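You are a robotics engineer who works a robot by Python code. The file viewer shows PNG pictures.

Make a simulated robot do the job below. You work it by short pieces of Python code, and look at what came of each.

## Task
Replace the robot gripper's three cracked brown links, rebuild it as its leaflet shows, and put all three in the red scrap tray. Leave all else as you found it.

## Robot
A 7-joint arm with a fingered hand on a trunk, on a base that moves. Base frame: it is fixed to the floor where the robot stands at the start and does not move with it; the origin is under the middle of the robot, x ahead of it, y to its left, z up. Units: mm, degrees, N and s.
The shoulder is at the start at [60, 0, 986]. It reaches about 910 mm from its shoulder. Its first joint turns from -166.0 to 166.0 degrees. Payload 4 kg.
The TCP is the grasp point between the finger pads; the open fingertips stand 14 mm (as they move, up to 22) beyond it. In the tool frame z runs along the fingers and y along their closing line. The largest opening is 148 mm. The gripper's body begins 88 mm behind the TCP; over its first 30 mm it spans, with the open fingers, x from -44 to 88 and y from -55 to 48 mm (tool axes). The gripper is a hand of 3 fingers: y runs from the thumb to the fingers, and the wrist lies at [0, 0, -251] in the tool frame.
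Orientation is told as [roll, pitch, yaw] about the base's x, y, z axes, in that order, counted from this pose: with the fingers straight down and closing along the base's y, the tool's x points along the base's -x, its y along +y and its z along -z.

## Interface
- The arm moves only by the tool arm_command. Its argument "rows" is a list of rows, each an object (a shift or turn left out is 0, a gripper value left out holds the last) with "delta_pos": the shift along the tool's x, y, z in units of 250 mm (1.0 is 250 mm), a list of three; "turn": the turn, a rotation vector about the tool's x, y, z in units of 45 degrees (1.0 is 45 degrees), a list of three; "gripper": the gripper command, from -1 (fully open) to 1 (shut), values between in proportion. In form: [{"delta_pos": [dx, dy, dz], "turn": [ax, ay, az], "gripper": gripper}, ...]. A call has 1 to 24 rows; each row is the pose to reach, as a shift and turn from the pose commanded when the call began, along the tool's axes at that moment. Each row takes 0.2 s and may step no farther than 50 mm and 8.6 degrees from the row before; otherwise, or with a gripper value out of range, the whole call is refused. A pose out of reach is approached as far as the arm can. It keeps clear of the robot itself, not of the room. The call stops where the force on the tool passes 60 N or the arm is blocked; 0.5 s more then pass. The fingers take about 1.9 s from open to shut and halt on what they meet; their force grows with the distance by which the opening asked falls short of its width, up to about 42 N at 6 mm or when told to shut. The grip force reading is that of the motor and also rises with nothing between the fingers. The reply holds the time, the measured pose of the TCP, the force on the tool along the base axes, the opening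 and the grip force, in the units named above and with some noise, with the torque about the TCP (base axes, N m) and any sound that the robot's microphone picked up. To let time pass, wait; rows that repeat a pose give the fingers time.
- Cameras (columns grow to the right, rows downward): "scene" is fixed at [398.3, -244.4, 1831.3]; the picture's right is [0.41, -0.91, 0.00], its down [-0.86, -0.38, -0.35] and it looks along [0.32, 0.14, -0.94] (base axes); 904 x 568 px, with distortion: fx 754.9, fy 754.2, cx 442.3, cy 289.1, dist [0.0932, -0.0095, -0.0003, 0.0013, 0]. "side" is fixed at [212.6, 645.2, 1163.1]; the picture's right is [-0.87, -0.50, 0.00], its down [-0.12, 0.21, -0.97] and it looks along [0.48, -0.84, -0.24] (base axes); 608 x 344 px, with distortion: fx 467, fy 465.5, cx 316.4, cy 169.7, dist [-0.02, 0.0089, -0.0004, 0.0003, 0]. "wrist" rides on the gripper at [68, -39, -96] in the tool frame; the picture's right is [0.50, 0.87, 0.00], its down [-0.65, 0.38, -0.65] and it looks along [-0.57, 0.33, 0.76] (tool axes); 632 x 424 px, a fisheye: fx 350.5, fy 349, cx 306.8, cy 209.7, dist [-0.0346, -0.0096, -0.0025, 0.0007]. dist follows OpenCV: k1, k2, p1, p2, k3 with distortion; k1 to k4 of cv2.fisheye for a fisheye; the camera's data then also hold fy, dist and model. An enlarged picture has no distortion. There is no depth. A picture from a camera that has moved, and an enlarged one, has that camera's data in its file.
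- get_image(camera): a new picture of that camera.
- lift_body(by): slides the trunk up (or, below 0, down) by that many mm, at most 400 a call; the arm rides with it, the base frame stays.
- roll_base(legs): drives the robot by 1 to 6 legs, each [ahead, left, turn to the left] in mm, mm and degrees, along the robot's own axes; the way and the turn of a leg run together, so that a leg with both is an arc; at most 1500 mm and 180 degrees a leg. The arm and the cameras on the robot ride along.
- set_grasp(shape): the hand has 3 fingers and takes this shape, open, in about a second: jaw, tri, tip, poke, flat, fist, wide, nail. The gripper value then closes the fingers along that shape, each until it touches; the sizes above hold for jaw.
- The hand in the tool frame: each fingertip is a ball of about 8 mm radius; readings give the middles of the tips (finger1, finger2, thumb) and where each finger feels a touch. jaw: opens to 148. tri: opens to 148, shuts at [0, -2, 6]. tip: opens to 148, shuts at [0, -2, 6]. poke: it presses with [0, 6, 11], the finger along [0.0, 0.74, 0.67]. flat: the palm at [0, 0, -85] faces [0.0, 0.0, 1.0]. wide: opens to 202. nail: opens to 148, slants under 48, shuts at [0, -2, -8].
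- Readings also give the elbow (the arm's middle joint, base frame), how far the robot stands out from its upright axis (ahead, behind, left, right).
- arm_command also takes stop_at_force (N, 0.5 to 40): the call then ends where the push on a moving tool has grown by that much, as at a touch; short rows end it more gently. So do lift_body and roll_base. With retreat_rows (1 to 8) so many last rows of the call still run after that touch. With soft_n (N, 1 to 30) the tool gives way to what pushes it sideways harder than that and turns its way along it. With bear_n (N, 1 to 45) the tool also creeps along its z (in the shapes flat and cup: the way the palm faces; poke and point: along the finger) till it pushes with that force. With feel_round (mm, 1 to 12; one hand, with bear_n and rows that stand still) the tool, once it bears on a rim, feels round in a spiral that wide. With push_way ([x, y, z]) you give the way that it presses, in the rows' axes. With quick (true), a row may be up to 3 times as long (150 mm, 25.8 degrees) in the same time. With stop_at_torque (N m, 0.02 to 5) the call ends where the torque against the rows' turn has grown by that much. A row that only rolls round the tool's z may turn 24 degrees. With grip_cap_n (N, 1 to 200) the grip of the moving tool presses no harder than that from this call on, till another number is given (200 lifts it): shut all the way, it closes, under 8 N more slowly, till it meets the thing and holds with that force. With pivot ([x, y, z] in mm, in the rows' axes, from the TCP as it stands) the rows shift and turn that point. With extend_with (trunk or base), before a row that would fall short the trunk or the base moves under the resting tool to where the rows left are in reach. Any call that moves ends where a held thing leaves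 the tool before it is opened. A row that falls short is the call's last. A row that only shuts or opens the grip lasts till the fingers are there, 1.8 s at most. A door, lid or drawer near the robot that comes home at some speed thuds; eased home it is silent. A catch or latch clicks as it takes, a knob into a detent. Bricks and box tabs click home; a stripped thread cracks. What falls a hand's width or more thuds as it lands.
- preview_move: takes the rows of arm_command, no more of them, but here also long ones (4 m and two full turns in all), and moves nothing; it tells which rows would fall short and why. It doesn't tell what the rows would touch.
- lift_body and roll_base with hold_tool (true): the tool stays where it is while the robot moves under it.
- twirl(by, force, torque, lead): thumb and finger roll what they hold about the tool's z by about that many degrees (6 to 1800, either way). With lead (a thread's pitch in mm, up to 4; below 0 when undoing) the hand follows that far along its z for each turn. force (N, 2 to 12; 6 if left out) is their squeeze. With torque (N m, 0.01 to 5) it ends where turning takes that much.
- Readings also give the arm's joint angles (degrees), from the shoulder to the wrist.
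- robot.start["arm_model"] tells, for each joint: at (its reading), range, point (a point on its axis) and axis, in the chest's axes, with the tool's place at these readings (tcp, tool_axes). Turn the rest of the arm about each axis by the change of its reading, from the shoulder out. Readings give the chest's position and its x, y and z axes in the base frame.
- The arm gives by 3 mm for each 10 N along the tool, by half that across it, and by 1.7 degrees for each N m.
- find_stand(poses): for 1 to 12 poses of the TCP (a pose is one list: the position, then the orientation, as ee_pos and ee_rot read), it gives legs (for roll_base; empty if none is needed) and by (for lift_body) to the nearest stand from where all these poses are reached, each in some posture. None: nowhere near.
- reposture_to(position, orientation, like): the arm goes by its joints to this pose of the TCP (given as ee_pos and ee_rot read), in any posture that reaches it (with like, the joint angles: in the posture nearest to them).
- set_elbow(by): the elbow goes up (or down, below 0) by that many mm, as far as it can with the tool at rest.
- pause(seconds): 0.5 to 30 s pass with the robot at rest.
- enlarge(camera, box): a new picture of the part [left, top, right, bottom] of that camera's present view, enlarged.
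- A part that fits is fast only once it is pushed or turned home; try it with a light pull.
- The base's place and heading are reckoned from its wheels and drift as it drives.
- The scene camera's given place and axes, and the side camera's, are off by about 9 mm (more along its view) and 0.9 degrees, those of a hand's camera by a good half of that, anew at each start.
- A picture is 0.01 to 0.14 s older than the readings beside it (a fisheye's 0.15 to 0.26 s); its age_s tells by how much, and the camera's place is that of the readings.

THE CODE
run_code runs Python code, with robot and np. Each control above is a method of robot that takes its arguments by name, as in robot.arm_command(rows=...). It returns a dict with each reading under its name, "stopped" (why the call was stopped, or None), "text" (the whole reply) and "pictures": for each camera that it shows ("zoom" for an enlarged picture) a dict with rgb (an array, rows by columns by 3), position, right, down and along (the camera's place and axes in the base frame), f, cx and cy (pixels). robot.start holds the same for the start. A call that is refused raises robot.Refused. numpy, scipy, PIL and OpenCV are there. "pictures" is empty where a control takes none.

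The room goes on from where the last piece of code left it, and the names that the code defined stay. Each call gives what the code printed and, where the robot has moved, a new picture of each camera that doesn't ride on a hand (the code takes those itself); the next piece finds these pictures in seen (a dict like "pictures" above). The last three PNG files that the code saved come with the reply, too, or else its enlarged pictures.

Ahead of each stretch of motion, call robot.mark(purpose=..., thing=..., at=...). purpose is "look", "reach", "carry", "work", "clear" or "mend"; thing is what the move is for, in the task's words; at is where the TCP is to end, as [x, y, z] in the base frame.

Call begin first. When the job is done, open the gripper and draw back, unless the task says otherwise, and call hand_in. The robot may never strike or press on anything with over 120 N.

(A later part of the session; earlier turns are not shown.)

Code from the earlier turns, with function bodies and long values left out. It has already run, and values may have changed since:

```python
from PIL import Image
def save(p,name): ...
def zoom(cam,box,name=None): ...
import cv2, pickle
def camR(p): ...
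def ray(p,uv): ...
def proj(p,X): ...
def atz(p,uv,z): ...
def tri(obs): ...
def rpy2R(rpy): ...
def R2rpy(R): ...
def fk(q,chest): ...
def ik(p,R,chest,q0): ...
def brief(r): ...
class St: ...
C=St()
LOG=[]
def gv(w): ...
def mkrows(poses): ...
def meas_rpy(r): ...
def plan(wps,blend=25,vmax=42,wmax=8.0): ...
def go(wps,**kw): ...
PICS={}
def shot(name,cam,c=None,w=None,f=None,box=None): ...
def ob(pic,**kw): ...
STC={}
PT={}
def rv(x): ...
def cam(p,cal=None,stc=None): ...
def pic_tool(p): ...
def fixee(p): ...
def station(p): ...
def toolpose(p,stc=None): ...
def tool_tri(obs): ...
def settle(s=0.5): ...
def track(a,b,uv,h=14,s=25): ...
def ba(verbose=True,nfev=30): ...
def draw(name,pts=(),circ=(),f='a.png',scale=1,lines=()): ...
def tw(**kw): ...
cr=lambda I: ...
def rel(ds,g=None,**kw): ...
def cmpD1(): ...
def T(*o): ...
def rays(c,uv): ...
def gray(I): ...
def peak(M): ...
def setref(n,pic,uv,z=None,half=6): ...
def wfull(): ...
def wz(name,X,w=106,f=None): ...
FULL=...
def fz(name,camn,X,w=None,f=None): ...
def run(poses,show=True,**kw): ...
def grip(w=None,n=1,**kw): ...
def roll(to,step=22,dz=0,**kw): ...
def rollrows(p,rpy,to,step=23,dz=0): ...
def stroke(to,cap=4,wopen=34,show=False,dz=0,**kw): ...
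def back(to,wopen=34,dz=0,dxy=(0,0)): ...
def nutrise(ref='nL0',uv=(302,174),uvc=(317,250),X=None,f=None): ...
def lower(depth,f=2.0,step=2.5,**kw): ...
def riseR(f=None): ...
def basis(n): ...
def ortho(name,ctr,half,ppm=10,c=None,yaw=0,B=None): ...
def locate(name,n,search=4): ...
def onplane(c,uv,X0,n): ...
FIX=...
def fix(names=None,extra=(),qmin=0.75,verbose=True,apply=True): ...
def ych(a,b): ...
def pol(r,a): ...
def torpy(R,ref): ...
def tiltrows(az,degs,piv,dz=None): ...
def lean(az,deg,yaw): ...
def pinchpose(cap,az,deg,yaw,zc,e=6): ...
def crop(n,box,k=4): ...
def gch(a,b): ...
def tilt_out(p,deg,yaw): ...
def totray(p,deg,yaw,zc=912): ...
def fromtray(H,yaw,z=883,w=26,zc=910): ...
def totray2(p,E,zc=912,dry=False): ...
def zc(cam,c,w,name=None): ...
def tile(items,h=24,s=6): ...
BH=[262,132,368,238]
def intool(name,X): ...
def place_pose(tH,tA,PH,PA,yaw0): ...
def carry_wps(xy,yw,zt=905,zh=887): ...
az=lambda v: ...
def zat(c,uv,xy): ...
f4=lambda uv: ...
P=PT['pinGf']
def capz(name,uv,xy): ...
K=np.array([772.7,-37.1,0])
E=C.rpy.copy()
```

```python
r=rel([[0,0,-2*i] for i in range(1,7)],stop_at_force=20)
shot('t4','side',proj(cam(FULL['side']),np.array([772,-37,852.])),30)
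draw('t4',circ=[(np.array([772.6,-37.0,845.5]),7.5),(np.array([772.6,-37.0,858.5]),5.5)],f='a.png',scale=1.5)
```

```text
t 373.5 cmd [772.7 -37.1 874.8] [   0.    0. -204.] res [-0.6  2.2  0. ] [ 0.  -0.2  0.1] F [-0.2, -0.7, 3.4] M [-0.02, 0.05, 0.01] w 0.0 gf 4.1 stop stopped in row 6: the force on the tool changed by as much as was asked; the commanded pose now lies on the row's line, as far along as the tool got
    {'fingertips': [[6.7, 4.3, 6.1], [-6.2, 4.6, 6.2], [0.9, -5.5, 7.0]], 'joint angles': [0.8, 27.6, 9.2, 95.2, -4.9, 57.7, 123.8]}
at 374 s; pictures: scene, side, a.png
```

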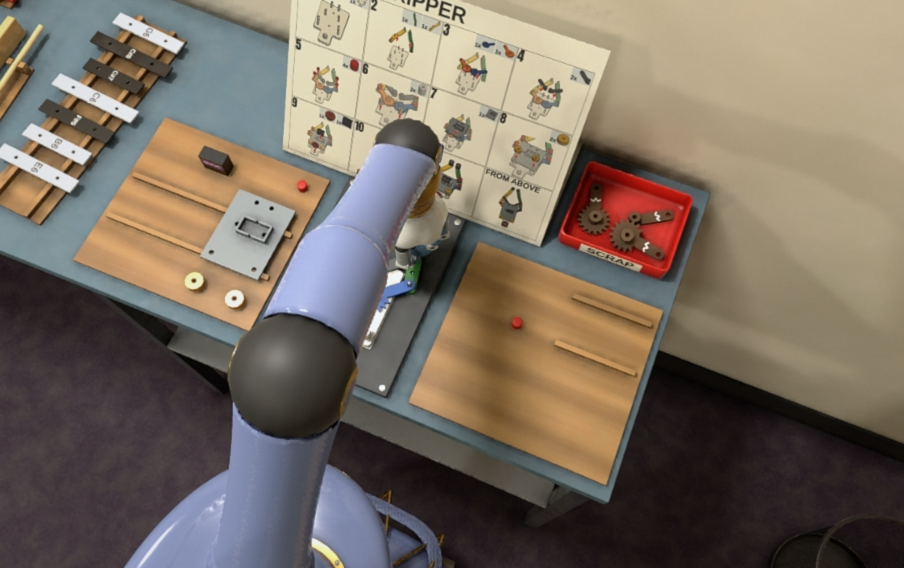

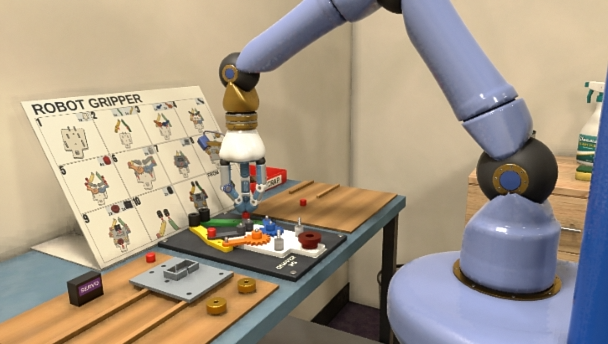

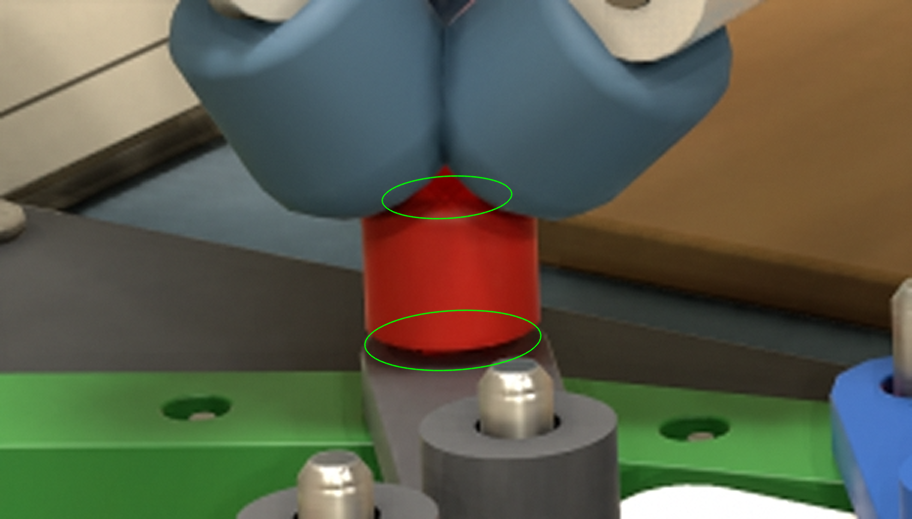

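```python
r=rel([[0,0,0]]*5,bear_n=28)
shot('t4','side',proj(cam(FULL['side']),np.array([772,-37,852.])),30)
draw('t4',circ=[(np.array([772.6,-37.0,845.5]),7.5),(np.array([772.6,-37.0,858.5]),5.5)],f='a.png',scale=1.5)
```

```text
t 374.7 cmd [772.7 -37.1 874.9] [   0.    0. -204.] res [-1.3  1.4  0. ] [-0.2  0.2  0.2] F [-1.2, -0.4, 27.2] M [0.01, 0.1, 0.02] w 0.0 gf 3.9 stop None
    {'mean force': [-0.55, -0.48, 21.15], 'fingertips': [[6.8, 3.4, 6.1], [-6.3, 3.6, 5.6], [0.9, -5.5, 7.0]], 'touch': [[4.1, 2.0, 11.7], [-4.6, 1.2, 12.3], None], 'joint angles': [0.7, 27.7, 9.1, 95.4, -5.0, 57.1, 123.8]}
at 375 s; pictures: scene, side, a.png
```

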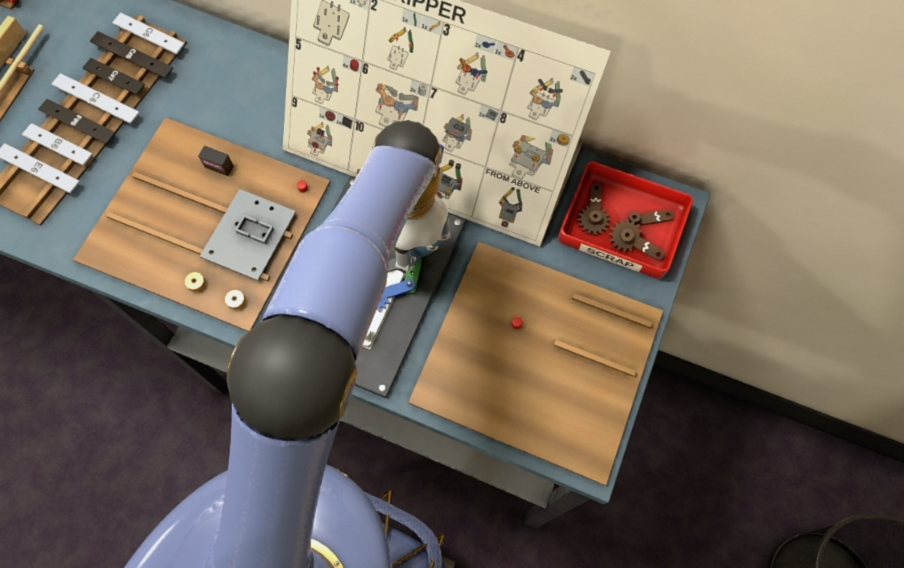

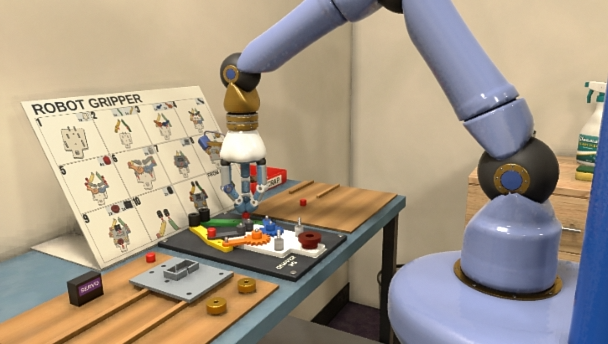

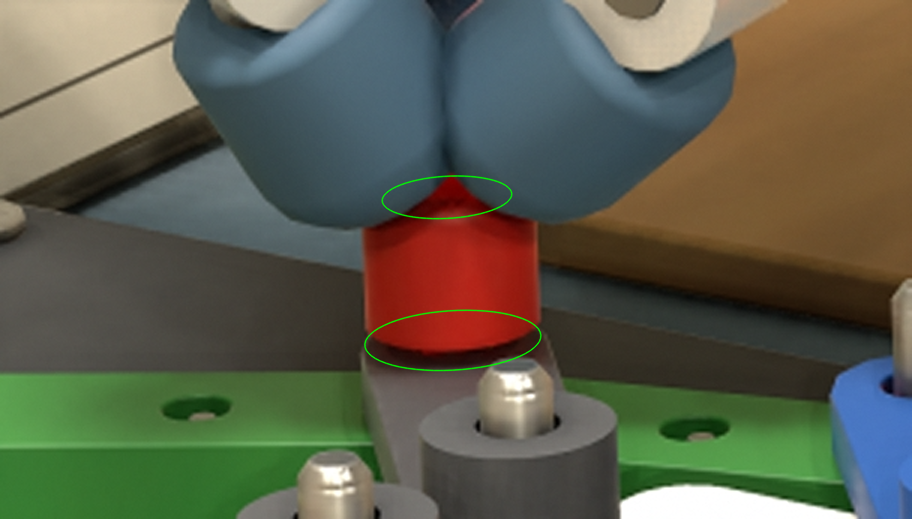

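```python
def sideview(name,X,half=16,ppm=20):
    c=cam(name);d=np.array(X,float)-c['position'];d/=np.linalg.norm(d);e1=np.cross(d,[0,0,1.]);e1/=np.linalg.norm(e1);e2=np.cross(d,e1)
    n=int(2*half*ppm)+1;g=(np.arange(n)-(n-1)/2)/ppm;V,U=np.meshgrid(g,g,indexing='ij')
    uv=proj(c,np.array(X)+np.outer(U.ravel(),e1)+np.outer(V.ravel(),e2)).astype('float32').reshape(n,n,2)
    im=cv2.remap(np.asarray(PICS[name]['rgb']).astype('uint8'),uv[...,0],uv[...,1],cv2.INTER_CUBIC,borderValue=0)
    for k in range(0,n,2*ppm): cv2.line(im,(n//2-8,k),(n//2+8,k),(0,255,255),1)
    return im
X=np.array([772.3,-37.2,852.])
Image.fromarray(np.hstack([sideview('cg0',X,14),sideview('t4',X,14),sideview('D21',X,14)])).save('a.png')
```

```text
at 375 s; pictures: a.png
```

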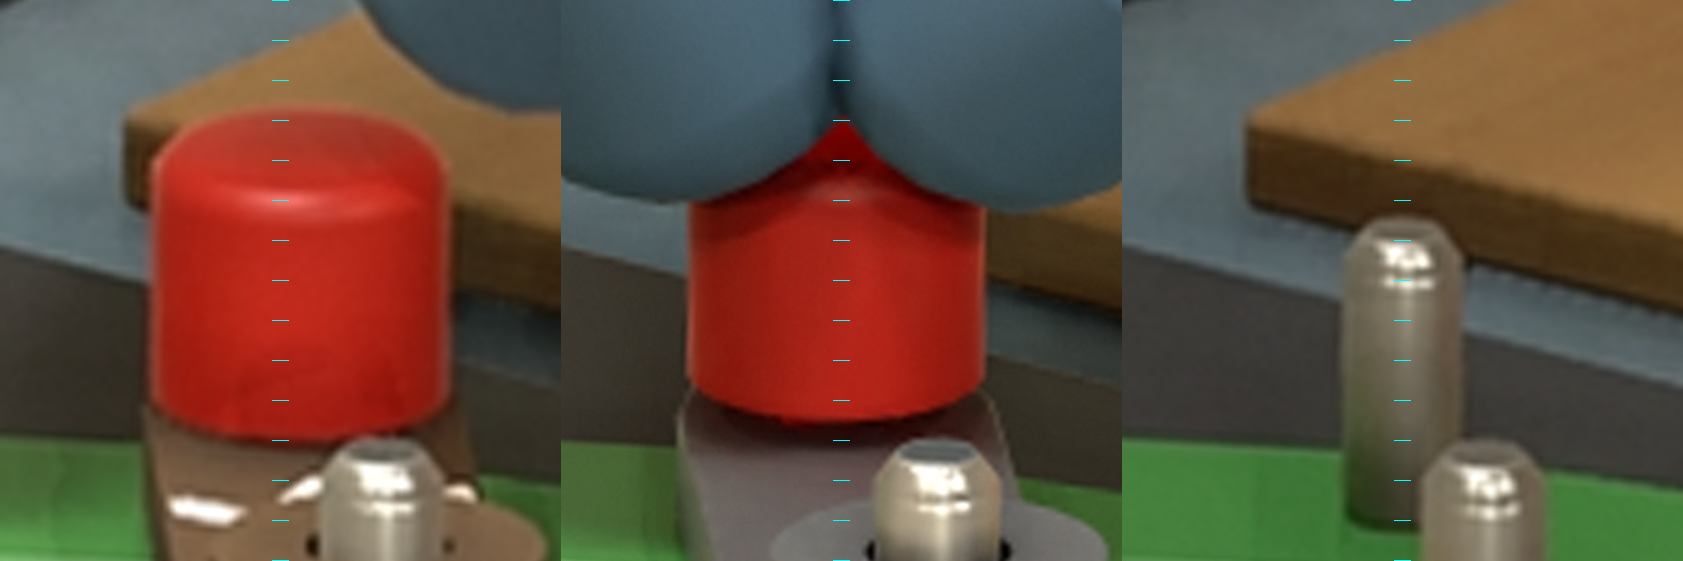

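```python
C.p[2]=868.1
robot.mark(purpose='work',thing='check the red cap with a light pull',at=[772.7,-37.1,865])
r=run([(K+[0,0,873],E,None),(K+[0,0,878],E,None),(K+[0,0,878],E,gv(22))],show=False);print(r.get('heard'),r['gripper_width'])
r=run([(K+[0,0,874],E,None),(K+[0,0,868],E,None),(K+[0,0,863.5],E,None),(K+[0,0,862.5],E,None)],stop_at_force=4)
fix(names=FIX+['gh1','yh1','yh2'])
shot('t4','side',proj(cam(FULL['side']),np.array([772,-37,850.])),45,f='a.png');shot('t1','wrist',box=BH,f='c.png')
```

```text
None 22.9
t 377.1 cmd [772.7 -37.1 862.5] [   0.    0. -204.] res [-1.8  0.4 -6.2] [ 0.  -0.2  0.1] F [0.0, -0.4, 0.6] M [0.02, 0.01, -0.02] w 22.5 gf 0.0 stop None
    {'fingertips': [[16.9, 10.4, 5.4], [-16.5, 10.6, 6.2], [0.1, -19.9, 6.6]], 'joint angles': [0.5, 28.8, 8.7, 96.8, -5.0, 54.9, 123.8]}
fix [771.67 -35.07 857.25] [  0.    -0.23 156.14] sd [0.6  0.8  1.07] cmd [772.7 -37.1 862.5] [   0.    0. -204.] corr [ 1.19  1.12  0.15  0.   -0.   -0.  ]
    [('yh2', 0.76, 0.0)]
at 377 s; pictures: scene, side, a.png, c.png
```

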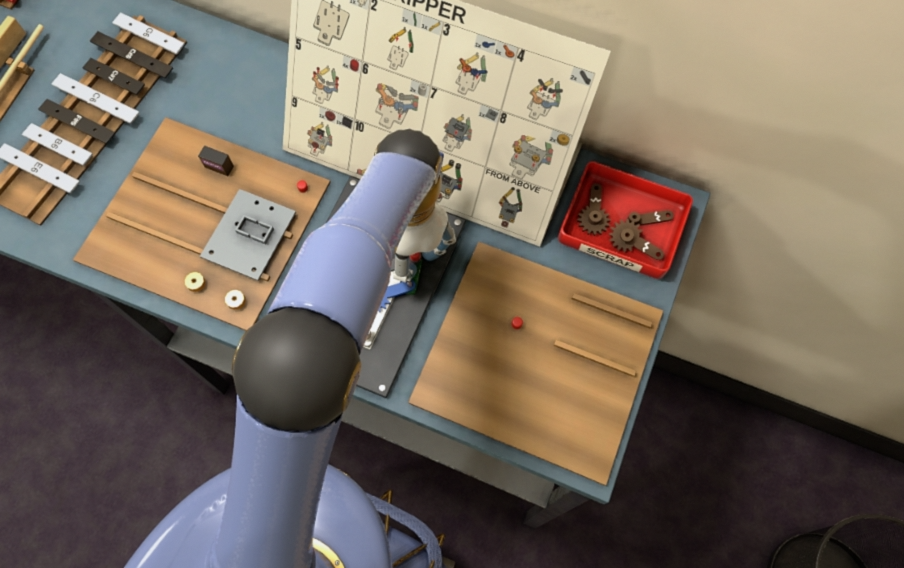

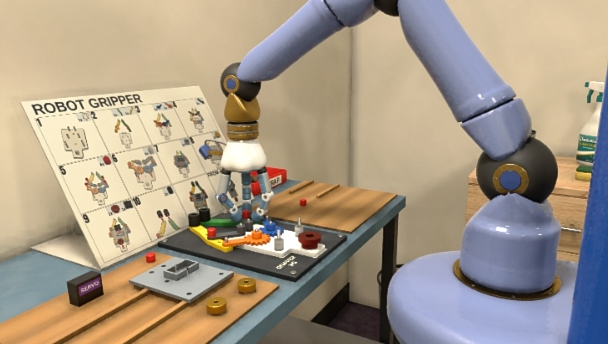

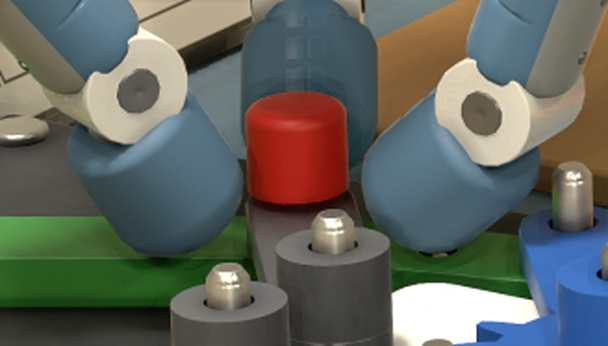

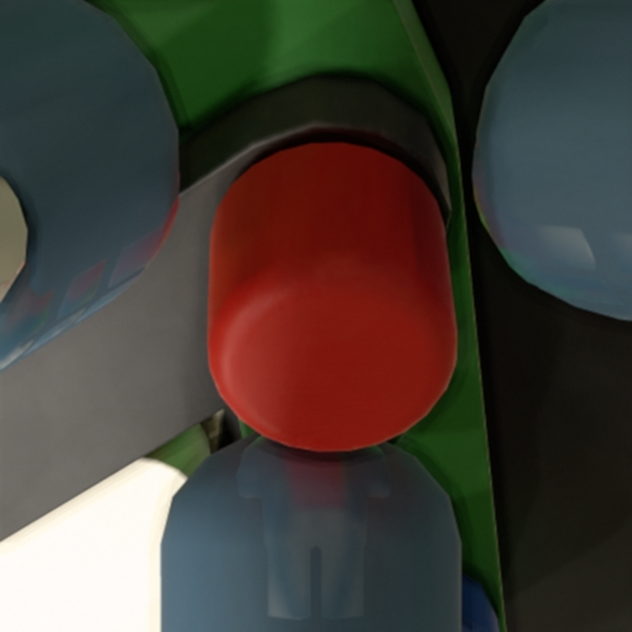

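```python
C.p=np.array([770.4,-36.2,857.6]);K=np.array([772.6,-37.0,0])
r=run([(K+[0,0,861.5],E,None),(K+[0,0,861.5],E,1.0),(K+[0,0,861.5],E,1.0)],grip_cap_n=3.5)
shot('p0','side',proj(cam(FULL['side']),np.array([772,-37,850.])),45,f='a.png')
r=rel([[0,0,1.2],[0,0,2.4],[0,0,3.2]],stop_at_force=3)
shot('p1','side',proj(cam(FULL['side']),np.array([772,-37,850.])),45,f='b.png')
```

```text
t 378.6 cmd [772.6 -37.  861.5] [   0.    0. -204.] res [ 1.2 -0.3 -2.4] [ 0.  -0.2  0.1] F [-0.4, -0.2, 0.4] M [0.0, -0.02, 0.0] w 10.3 gf 3.3 stop None
    {'mean force': [-0.21, -0.09, 0.16], 'fingertips': [[11.0, 6.2, 5.7], [-13.1, 7.0, 5.8], [0.4, -12.7, 5.5]], 'touch': [[4.9, 3.3, 4.8], [-7.3, 5.1, 5.2], [-0.2, -7.2, 5.2]], 'joint angles': [0.5, 28.8, 8.7, 96.1, -4.9, 55.6, 123.7]}
t 379.5 cmd [772.6 -37.  864.7] [   0.    0. -204.] res [ 0.1 -0.7 -0.7] [ 0.  -0.2  0.1] F [0.0, 0.2, -2.3] M [-0.03, -0.01, 0.02] w 10.4 gf 3.3 stop None
    {'fingertips': [[11.0, 6.2, 5.7], [-13.1, 7.0, 5.8], [0.4, -12.7, 5.5]], 'touch': [[5.6, 3.7, 5.4], [-8.0, 4.5, 4.7], [-0.8, -7.1, 5.3]], 'joint angles': [0.5, 28.6, 8.7, 95.8, -4.8, 56.2, 123.6]}
at 380 s; pictures: scene, side, a.png, b.png
```

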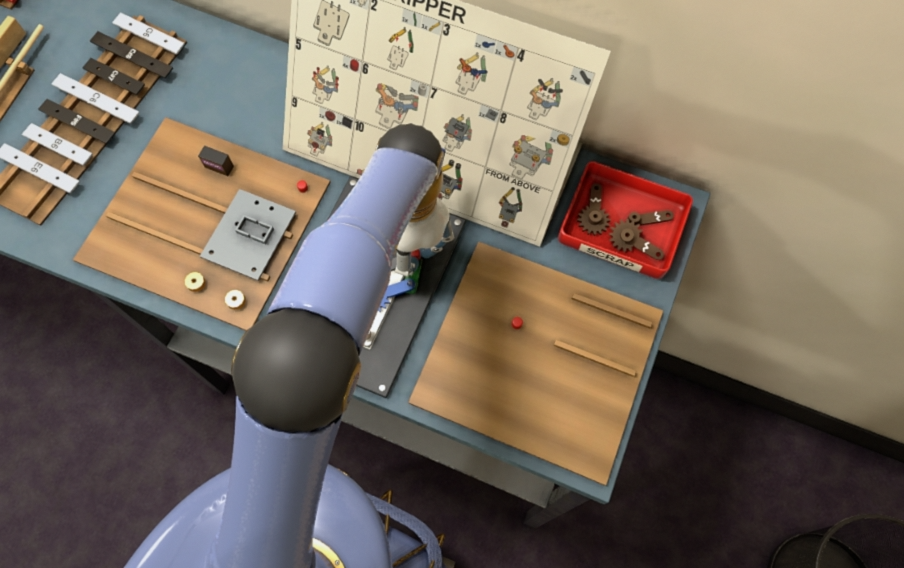

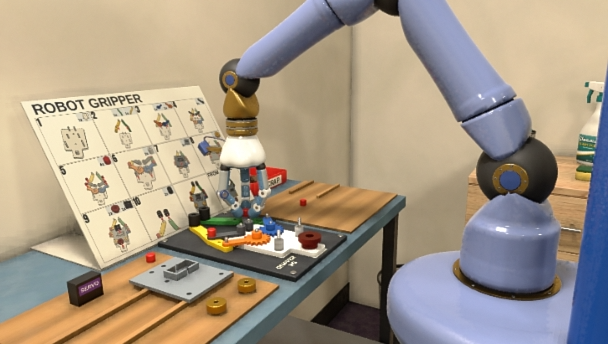

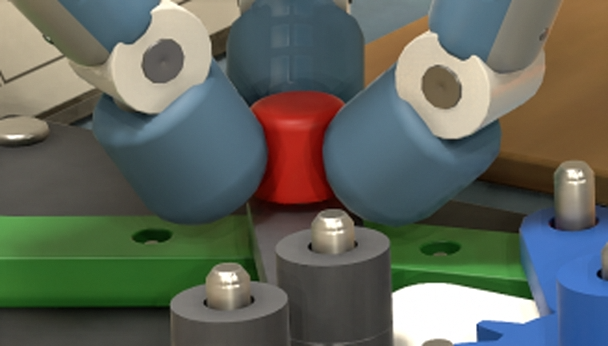

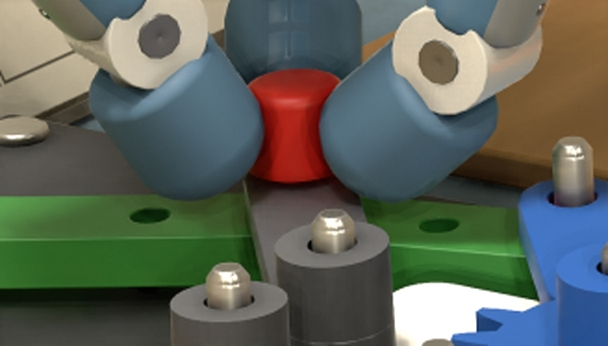

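```python
r=rel([[-0.2,-0.1,-1.3],[-0.4,-0.2,-2.6],[-0.4,-0.2,-3.7]],stop_at_force=4)
robot.mark(purpose='clear',thing='red cap on the green front pin',at=[C.p[0],C.p[1],886])
r=grip(23,n=1,show=False)
shot('p2','side',proj(cam(FULL['side']),np.array([772,-37,850.])),45)
H=np.array([745.3,-207.9,839.7])
robot.mark(purpose='reach',thing='red cap',at=[H[0],H[1],844])
r=go([dict(p=C.p+[0,0,15],v=8,b=2),dict(p=[C.p[0],C.p[1],888],v=16,b=10),dict(p=[H[0],H[1],884],w=24,b=16),dict(p=[H[0],H[1],862],v=9)])
settle();fix(names=FIX+['gh1'])
wz('t1',H,106,f='a.png');fz('t2','side',H,70,f='b.png');shot('S24','scene',(372,268),150,f='c.png')
```

```text
t 380.5 cmd [772.2 -37.2 861. ] [   0.    0. -204.] res [ 2.6  0.4 -1.4] [ 0.  -0.2  0.1] F [0.0, 0.8, 0.0] M [0.0, -0.02, 0.05] w 11.1 gf 2.8 stop None
    {'fingertips': [[11.0, 6.2, 5.7], [-12.7, 8.0, 4.4], [0.4, -12.7, 5.5]], 'touch': [[5.5, 3.4, 5.5], [-6.9, 5.5, 4.9], [-0.9, -7.0, 5.1]], 'joint angles': [0.4, 28.9, 8.6, 95.9, -4.9, 55.7, 123.6]}
t 384.0 cmd [ 745.3 -207.9  862. ] [   0.    0. -204.] res [ 1.8 -0.9 -1.4] [ 0.  -0.2  0.1] F [0.4, -0.6, 0.3] M [0.03, -0.02, 0.02] w 22.9 gf 0.0 stop None
    {'fingertips': [[16.9, 9.3, 6.2], [-17.8, 9.6, 6.0], [-0.1, -19.9, 6.5]], 'joint angles': [17.4, 26.6, 3.2, 99.2, -1.7, 54.5, 100.1]}
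pause: pos [747.2, -208.7, 860.8] [0.0, -0.2, 156.1] res [ 1.9 -0.8 -1.2] F [-1.2, -0.5, -0.8] M [-0.01, -0.02, 0.03] w 22.9 0.0 [[16.9, 9.3, 6.2], [-17.8, 9.6, 6.0], [-0.1, -19.9, 6.5]]
fix [ 747.42 -209.02  861.24] [  0.05  -0.14 156.16] sd [1.2 1.2 1.2] cmd [ 745.3 -207.9  862. ] [   0.    0. -204.] corr [0. 0. 0. 0. 0. 0.]
    []
at 385 s; pictures: scene, side, a.png, b.png, c.png
```

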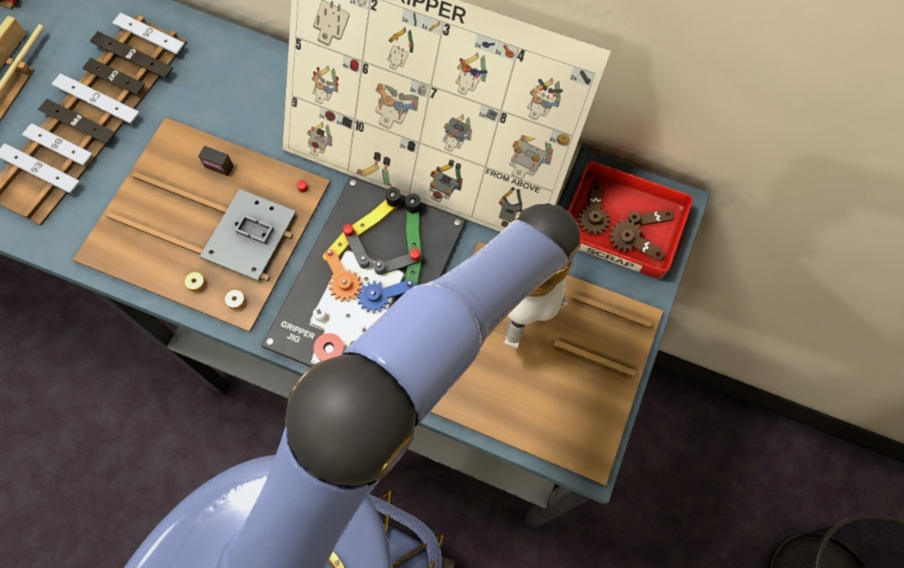

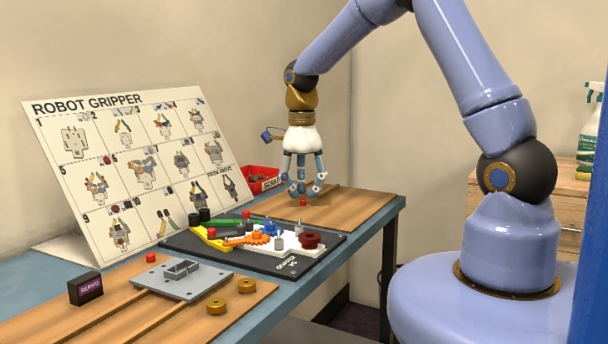

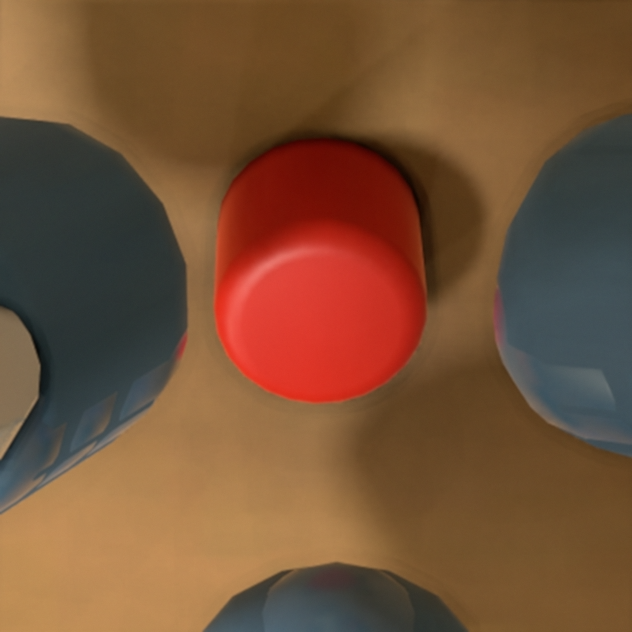

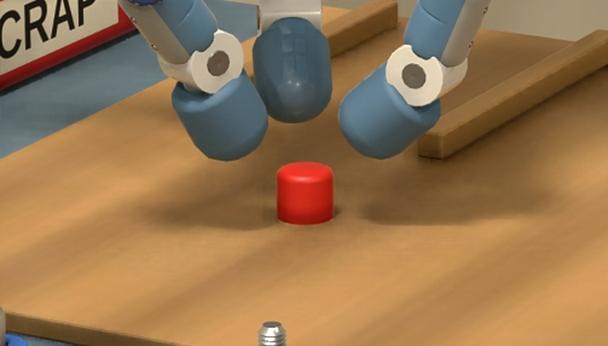

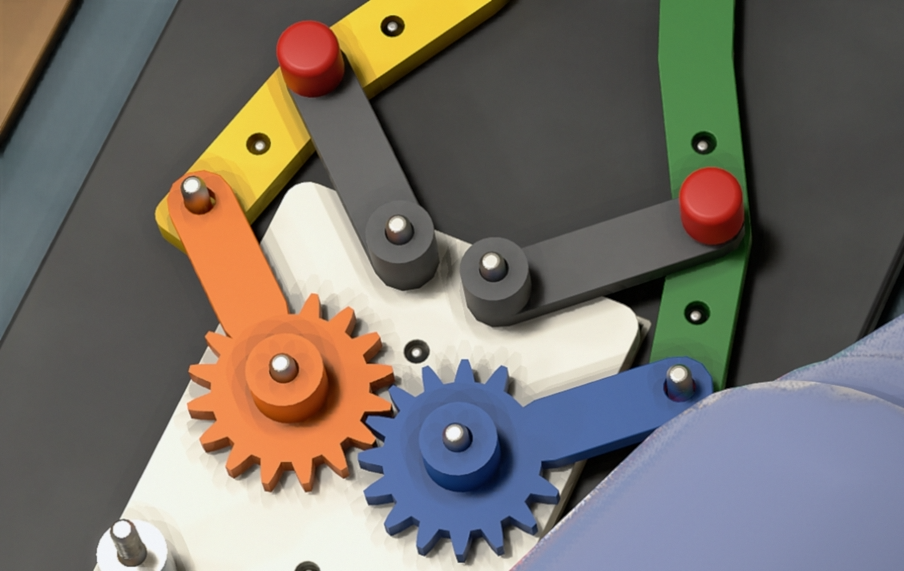

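```python
for n,uv in [('pinGr',(676,373))]:
    u2,q_=track('S22','S24',uv,7,8);d=atz(cam('S24'),u2,PT[n][2])-atz(cam('S22'),uv,PT[n][2]);print(n,d,q_);PT[n]=PT[n]+d
STC[PICS['t1']['st']]=np.array([0,0,0.6,0,0,0.]);a_,R_=toolpose(PICS['t1']);C.p=a_.copy()
H=atz(cam('t1'),(321,319),839.7);print(a_,H,T('t1',(321,319),'t2',(305,169)))
r=go([dict(p=[H[0],H[1],855],yaw=-204,v=7,b=2),dict(p=[H[0],H[1],845.0],v=6)])
settle();shot('t1','wrist',box=BH,f='a.png');fz('t2','side',H,45,f='b.png');print(T('t1',(318,318),'t2',(304,169)))
```

```text
pinGr [ 0.23 -0.75  0.  ] 0.9723768
[ 747.42 -209.02  861.84] [ 745.65 -208.3   839.7 ] (array([ 745.9 , -208.23,  839.96]), [0.08, 0.08])
t 385.8 cmd [ 745.65 -208.3   845.  ] [   0.    0. -204.] res [ 0.45  1.4  -0.1 ] [ 0.  -0.2  0.1] F [-0.6, 0.4, 0.6] M [0.03, 0.0, 0.01] w 22.9 gf 0.2 stop None
    {'fingertips': [[16.9, 9.3, 6.2], [-17.8, 9.6, 6.0], [-0.1, -19.9, 6.5]], 'joint angles': [18.7, 27.9, 4.9, 100.5, -2.9, 51.8, 101.2]}
pause: pos [746.0, -206.9, 845.0] [0.0, -0.2, 156.1] res [0.35 1.4  0.  ] F [-0.7, -0.7, -0.4] M [-0.01, -0.02, 0.02] w 22.9 0.0 [[16.9, 9.3, 6.2], [-17.8, 9.6, 6.0], [-0.1, -19.9, 6.5]]
(array([ 745.16, -207.4 ,  840.83]), [0.61, 0.61])
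at 386 s; pictures: scene, side, a.png, b.png
```

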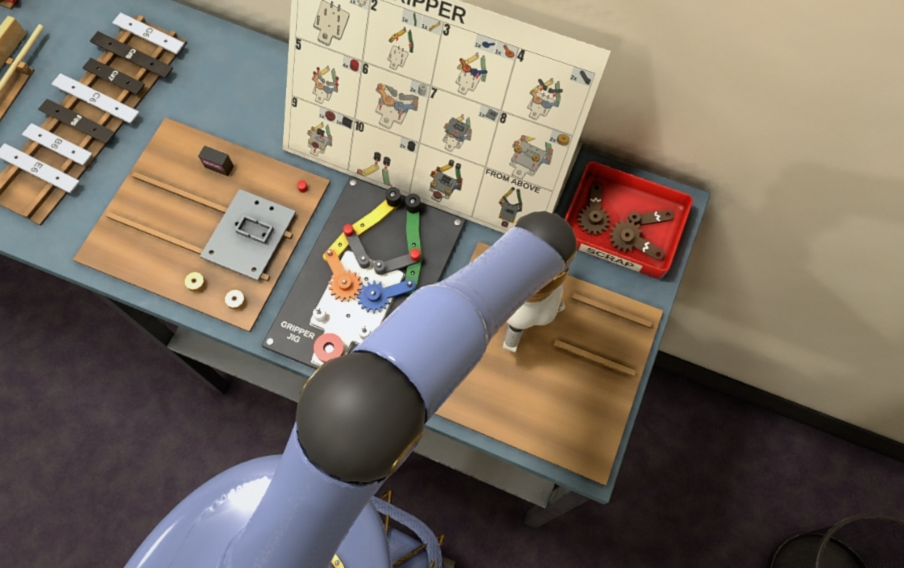

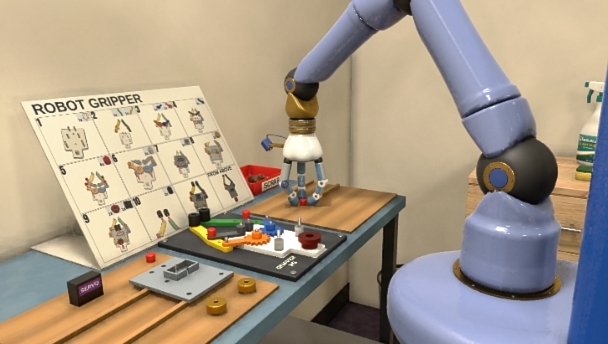

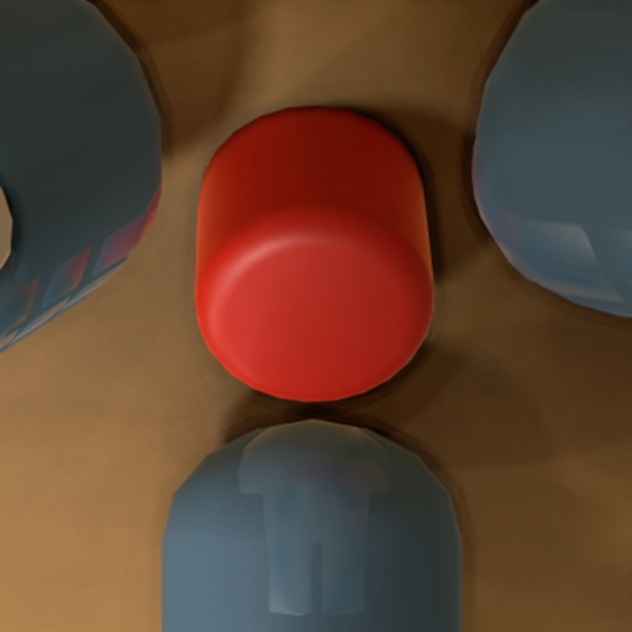

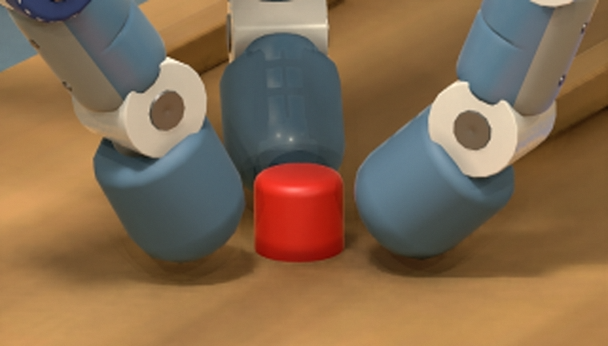

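```python
r=grip(None,n=3,grip_cap_n=3.5)
shot('c2a','wrist',box=BH)
P=PT['pinGr']
robot.mark(purpose='carry',thing='red cap onto the green finger\'s rear pin',at=[P[0],P[1],863])
r=go([dict(p=C.p+[0,0,10],v=8,b=3),dict(p=[C.p[0],C.p[1],888],v=18,b=16),dict(p=[P[0],P[1],888],b=8),dict(p=[P[0],P[1],877.5],v=6)])
settle();fix(names=FIX+['gh1','gh2','yh1','yh2'])
shot('t1','wrist',box=BH,f='a.png');fz('t2','side',P+[0,0,5],45,f='b.png');shot('t0','wrist',f='c.png')
```

```text
t 387.7 cmd [ 745.65 -208.3   845.  ] [   0.    0. -204.] res [ 0.35  1.4  -0.1 ] [ 0.  -0.2  0.1] F [-0.5, -0.3, 0.3] M [0.04, 0.0, -0.01] w 12.4 gf 3.6 stop None
    {'mean force': [0.22, 0.08, 0.43], 'fingertips': [[11.5, 6.3, 6.3], [-11.9, 7.5, 5.5], [-0.5, -13.8, 5.6]], 'touch': [[4.4, 4.3, 6.3], [-6.9, 3.1, 4.7], [-0.7, -7.3, 6.1]], 'joint angles': [18.7, 27.9, 4.9, 100.5, -2.9, 51.8, 101.2]}
t 390.1 cmd [730.56 -49.02 877.5 ] [   0.    0. -204.] res [ 1.44  1.92 -1.8 ] [ 0.  -0.2  0.1] F [0.6, 0.5, 0.8] M [0.0, -0.03, -0.02] w 12.8 gf 3.2 stop None
    {'fingertips': [[11.5, 6.3, 6.3], [-11.9, 7.5, 5.5], [-0.5, -13.8, 5.6]], 'touch': [[5.9, 3.2, 5.9], [-6.7, 3.3, 4.8], [0.0, -8.0, 6.4]], 'joint angles': [1.2, 21.1, 7.9, 105.1, -3.4, 54.2, 121.9]}
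pause: pos [731.9, -47.2, 875.8] [0.0, -0.2, 156.1] res [ 1.34  1.82 -1.7 ] F [0.0, -0.3, 0.1] M [0.0, -0.01, -0.03] w 12.8 4.0 [[11.5, 6.3, 6.3], [-11.9, 7.5, 5.5], [-0.5, -13.8, 5.6]]
fix [731.88 -48.33 877.65] [  0.02  -0.13 156.09] sd [0.38 0.24 0.5 ] cmd [730.56 -49.02 877.5 ] [   0.    0. -204.] corr [ 0.22 -0.59  1.06 -0.01 -0.   -0.05]
    [('gh2', 0.9, 0.3), ('yh1', 0.82, 0.3)]
at 391 s; pictures: scene, side, a.png, b.png, c.png
```

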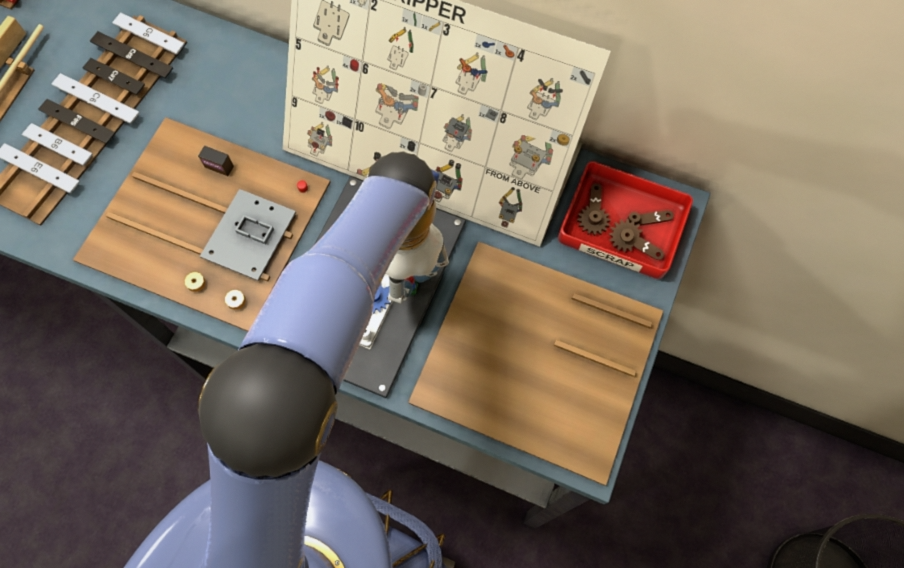

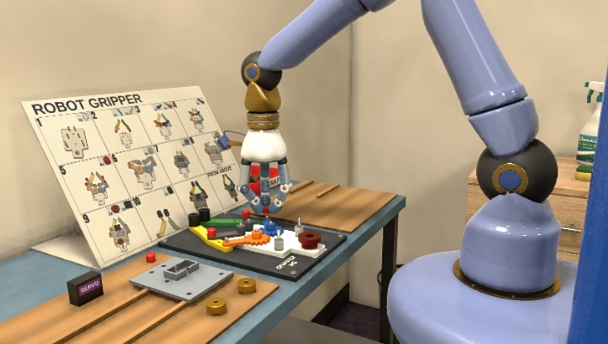

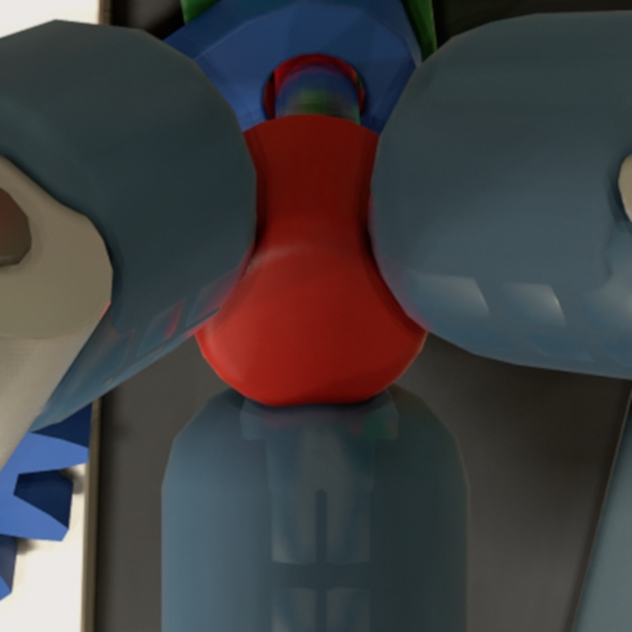

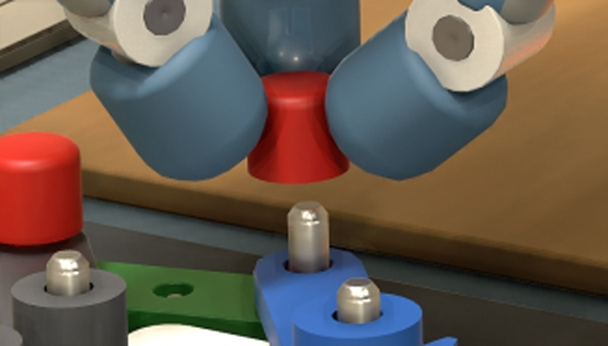

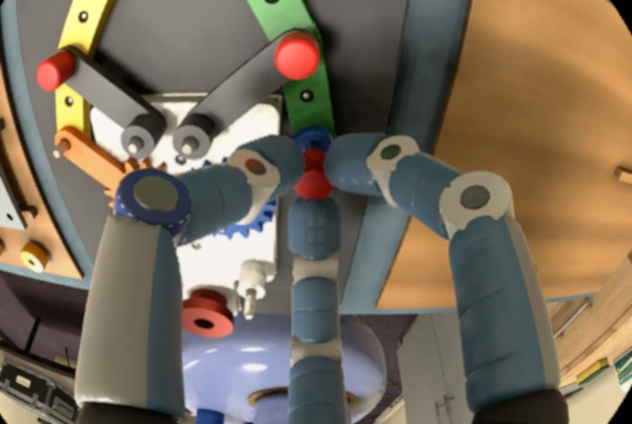

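```python
def axis2(n1,uv1,n2,uv2):
    o1,d1=ray(cam(n1),uv1);o2,d2=ray(cam(n2),uv2)
    t=np.linalg.solve(np.c_[d1[:2],-d2[:2]],(o2-o1)[:2]);return (o1+t[0]*d1)[:2],(o1+t[0]*d1)[2],(o2+t[1]*d2)[2]
kb=axis2('t1',(309,205),'t2',(298.5,168));kt=axis2('t1',(311,320),'t2',(297,83));pn=axis2('t1',(317,108),'t2',(308,240));print(kb,kt,pn)
d=pn[0]-kb[0];print(d)
z0=C.p[2];q=C.p+[d[0],d[1],0]
r=go([dict(p=[q[0],q[1],z0-2.5],v=3,b=0.5),dict(p=[q[0],q[1],866.3],v=3)],stop_at_force=2.5)
fz('t2','side',P+[0,0,0],45,f='a.png')
if not r['stopped']:
    robot.mark(purpose='work',thing='press the red cap home',at=[q[0],q[1],862])
    r=rel([[0,0,-1.6*i] for i in range(1,6)]+[[0,0,-8]],stop_at_force=13)
    fz('t3','side',P+[0,0,0],45,f='b.png');shot('t1','wrist',box=BH,f='c.png')
```

```text
(array([731.3 , -48.15]), np.float64(861.0188262312473), np.float64(860.5835118015858)) (array([731.03, -48.04]), np.float64(873.1814861011236), np.float64(873.7230862802508)) (array([730.67, -49.09]), np.float64(847.7067820372025), np.float64(849.2602789111002))
[-0.63 -0.95]
t 392.1 cmd [731.26 -49.27 866.3 ] [   0.    0. -204.] res [-0.76 -0.63 -1.2 ] [ 0.  -0.2  0.1] F [0.3, 0.1, -0.5] M [-0.02, 0.0, -0.01] w 12.6 gf 3.6 stop None
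    {'fingertips': [[11.5, 6.3, 6.3], [-11.9, 7.5, 5.5], [-0.1, -13.6, 4.9]], 'touch': [[6.1, 3.2, 6.2], [-7.0, 2.6, 6.5], [0.3, -7.6, 5.5]], 'joint angles': [1.2, 21.8, 7.7, 106.3, -3.5, 52.3, 121.8]}
t 393.5 cmd [731.26 -49.27 858.3 ] [   0.    0. -204.] res [-1.66 -0.33  1.5 ] [-0.1 -0.1  0.1] F [-0.8, 0.0, 8.2] M [-0.01, -0.01, -0.02] w 13.1 gf 3.6 stop None
    {'fingertips': [[11.5, 6.3, 6.3], [-12.2, 6.2, 5.4], [-0.1, -13.6, 4.9]], 'touch': [[6.3, 1.9, 5.9], [-6.8, 2.2, 5.3], [0.6, -8.3, 4.8]], 'joint angles': [1.1, 22.3, 7.6, 106.7, -3.5, 51.3, 121.8]}
at 394 s; pictures: scene, side, a.png, b.png, c.png
```

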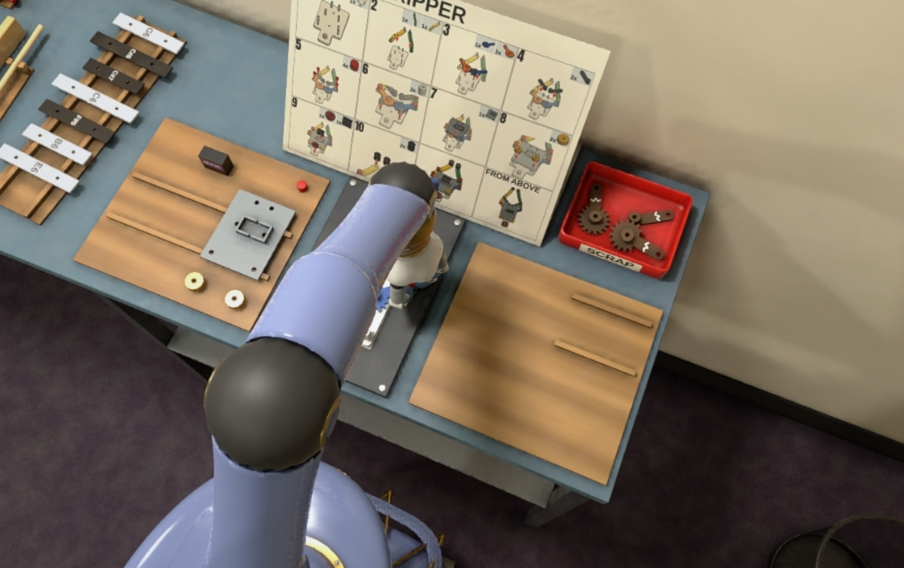

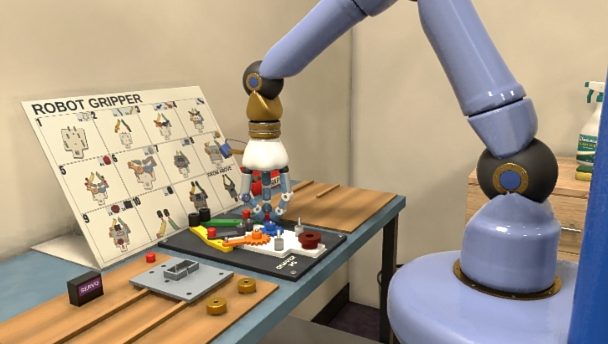

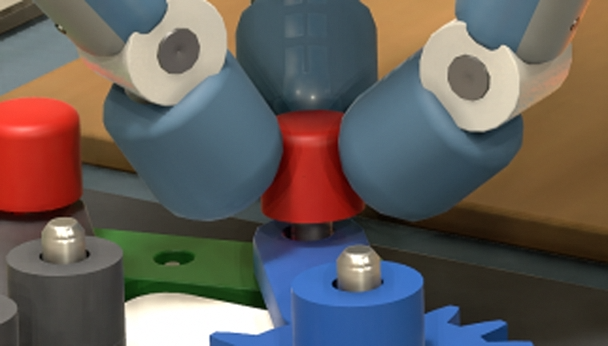

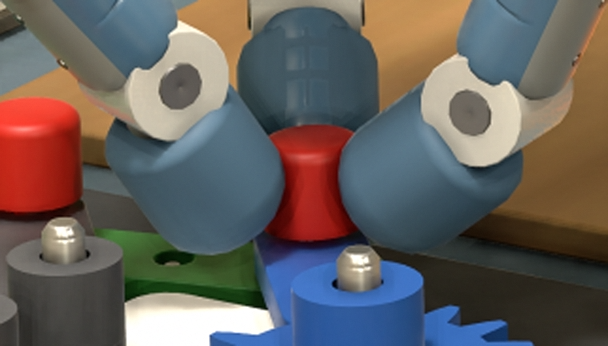

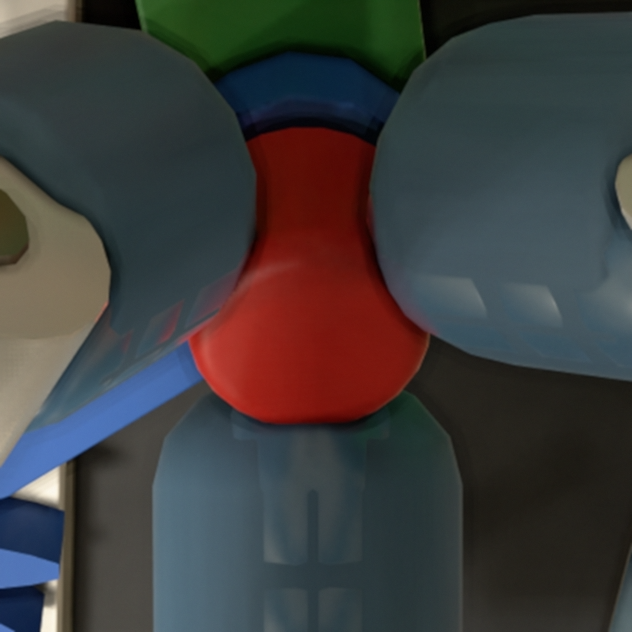

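```python
r=rel([[0,0,-1.3],[0,0,-2.6],[0,0,-3.9],[0,0,-5],[0,0,-5]],g=1.0,grip_cap_n=4.5)
fz('t3','side',P+[0,0,0],45,f='b.png');shot('t1','wrist',box=BH,f='c.png')
```

```text
t 394.6 cmd [731.26 -49.27 853.3 ] [   0.    0. -204.] res [-1.76  0.27  2.9 ] [ 0.  -0.1  0.1] F [0.7, -2.4, 11.9] M [0.03, 0.05, 0.01] w 13.4 gf 4.5 stop None
    {'fingertips': [[11.3, 6.0, 4.3], [-11.1, 6.4, 3.9], [-0.1, -13.6, 4.9]], 'touch': [[7.3, 1.7, 4.8], [-9.1, 1.7, 9.5], [0.3, -7.6, 4.2]], 'joint angles': [1.1, 22.5, 7.5, 107.0, -3.6, 50.8, 121.9]}
at 395 s; pictures: scene, side, b.png, c.png
```

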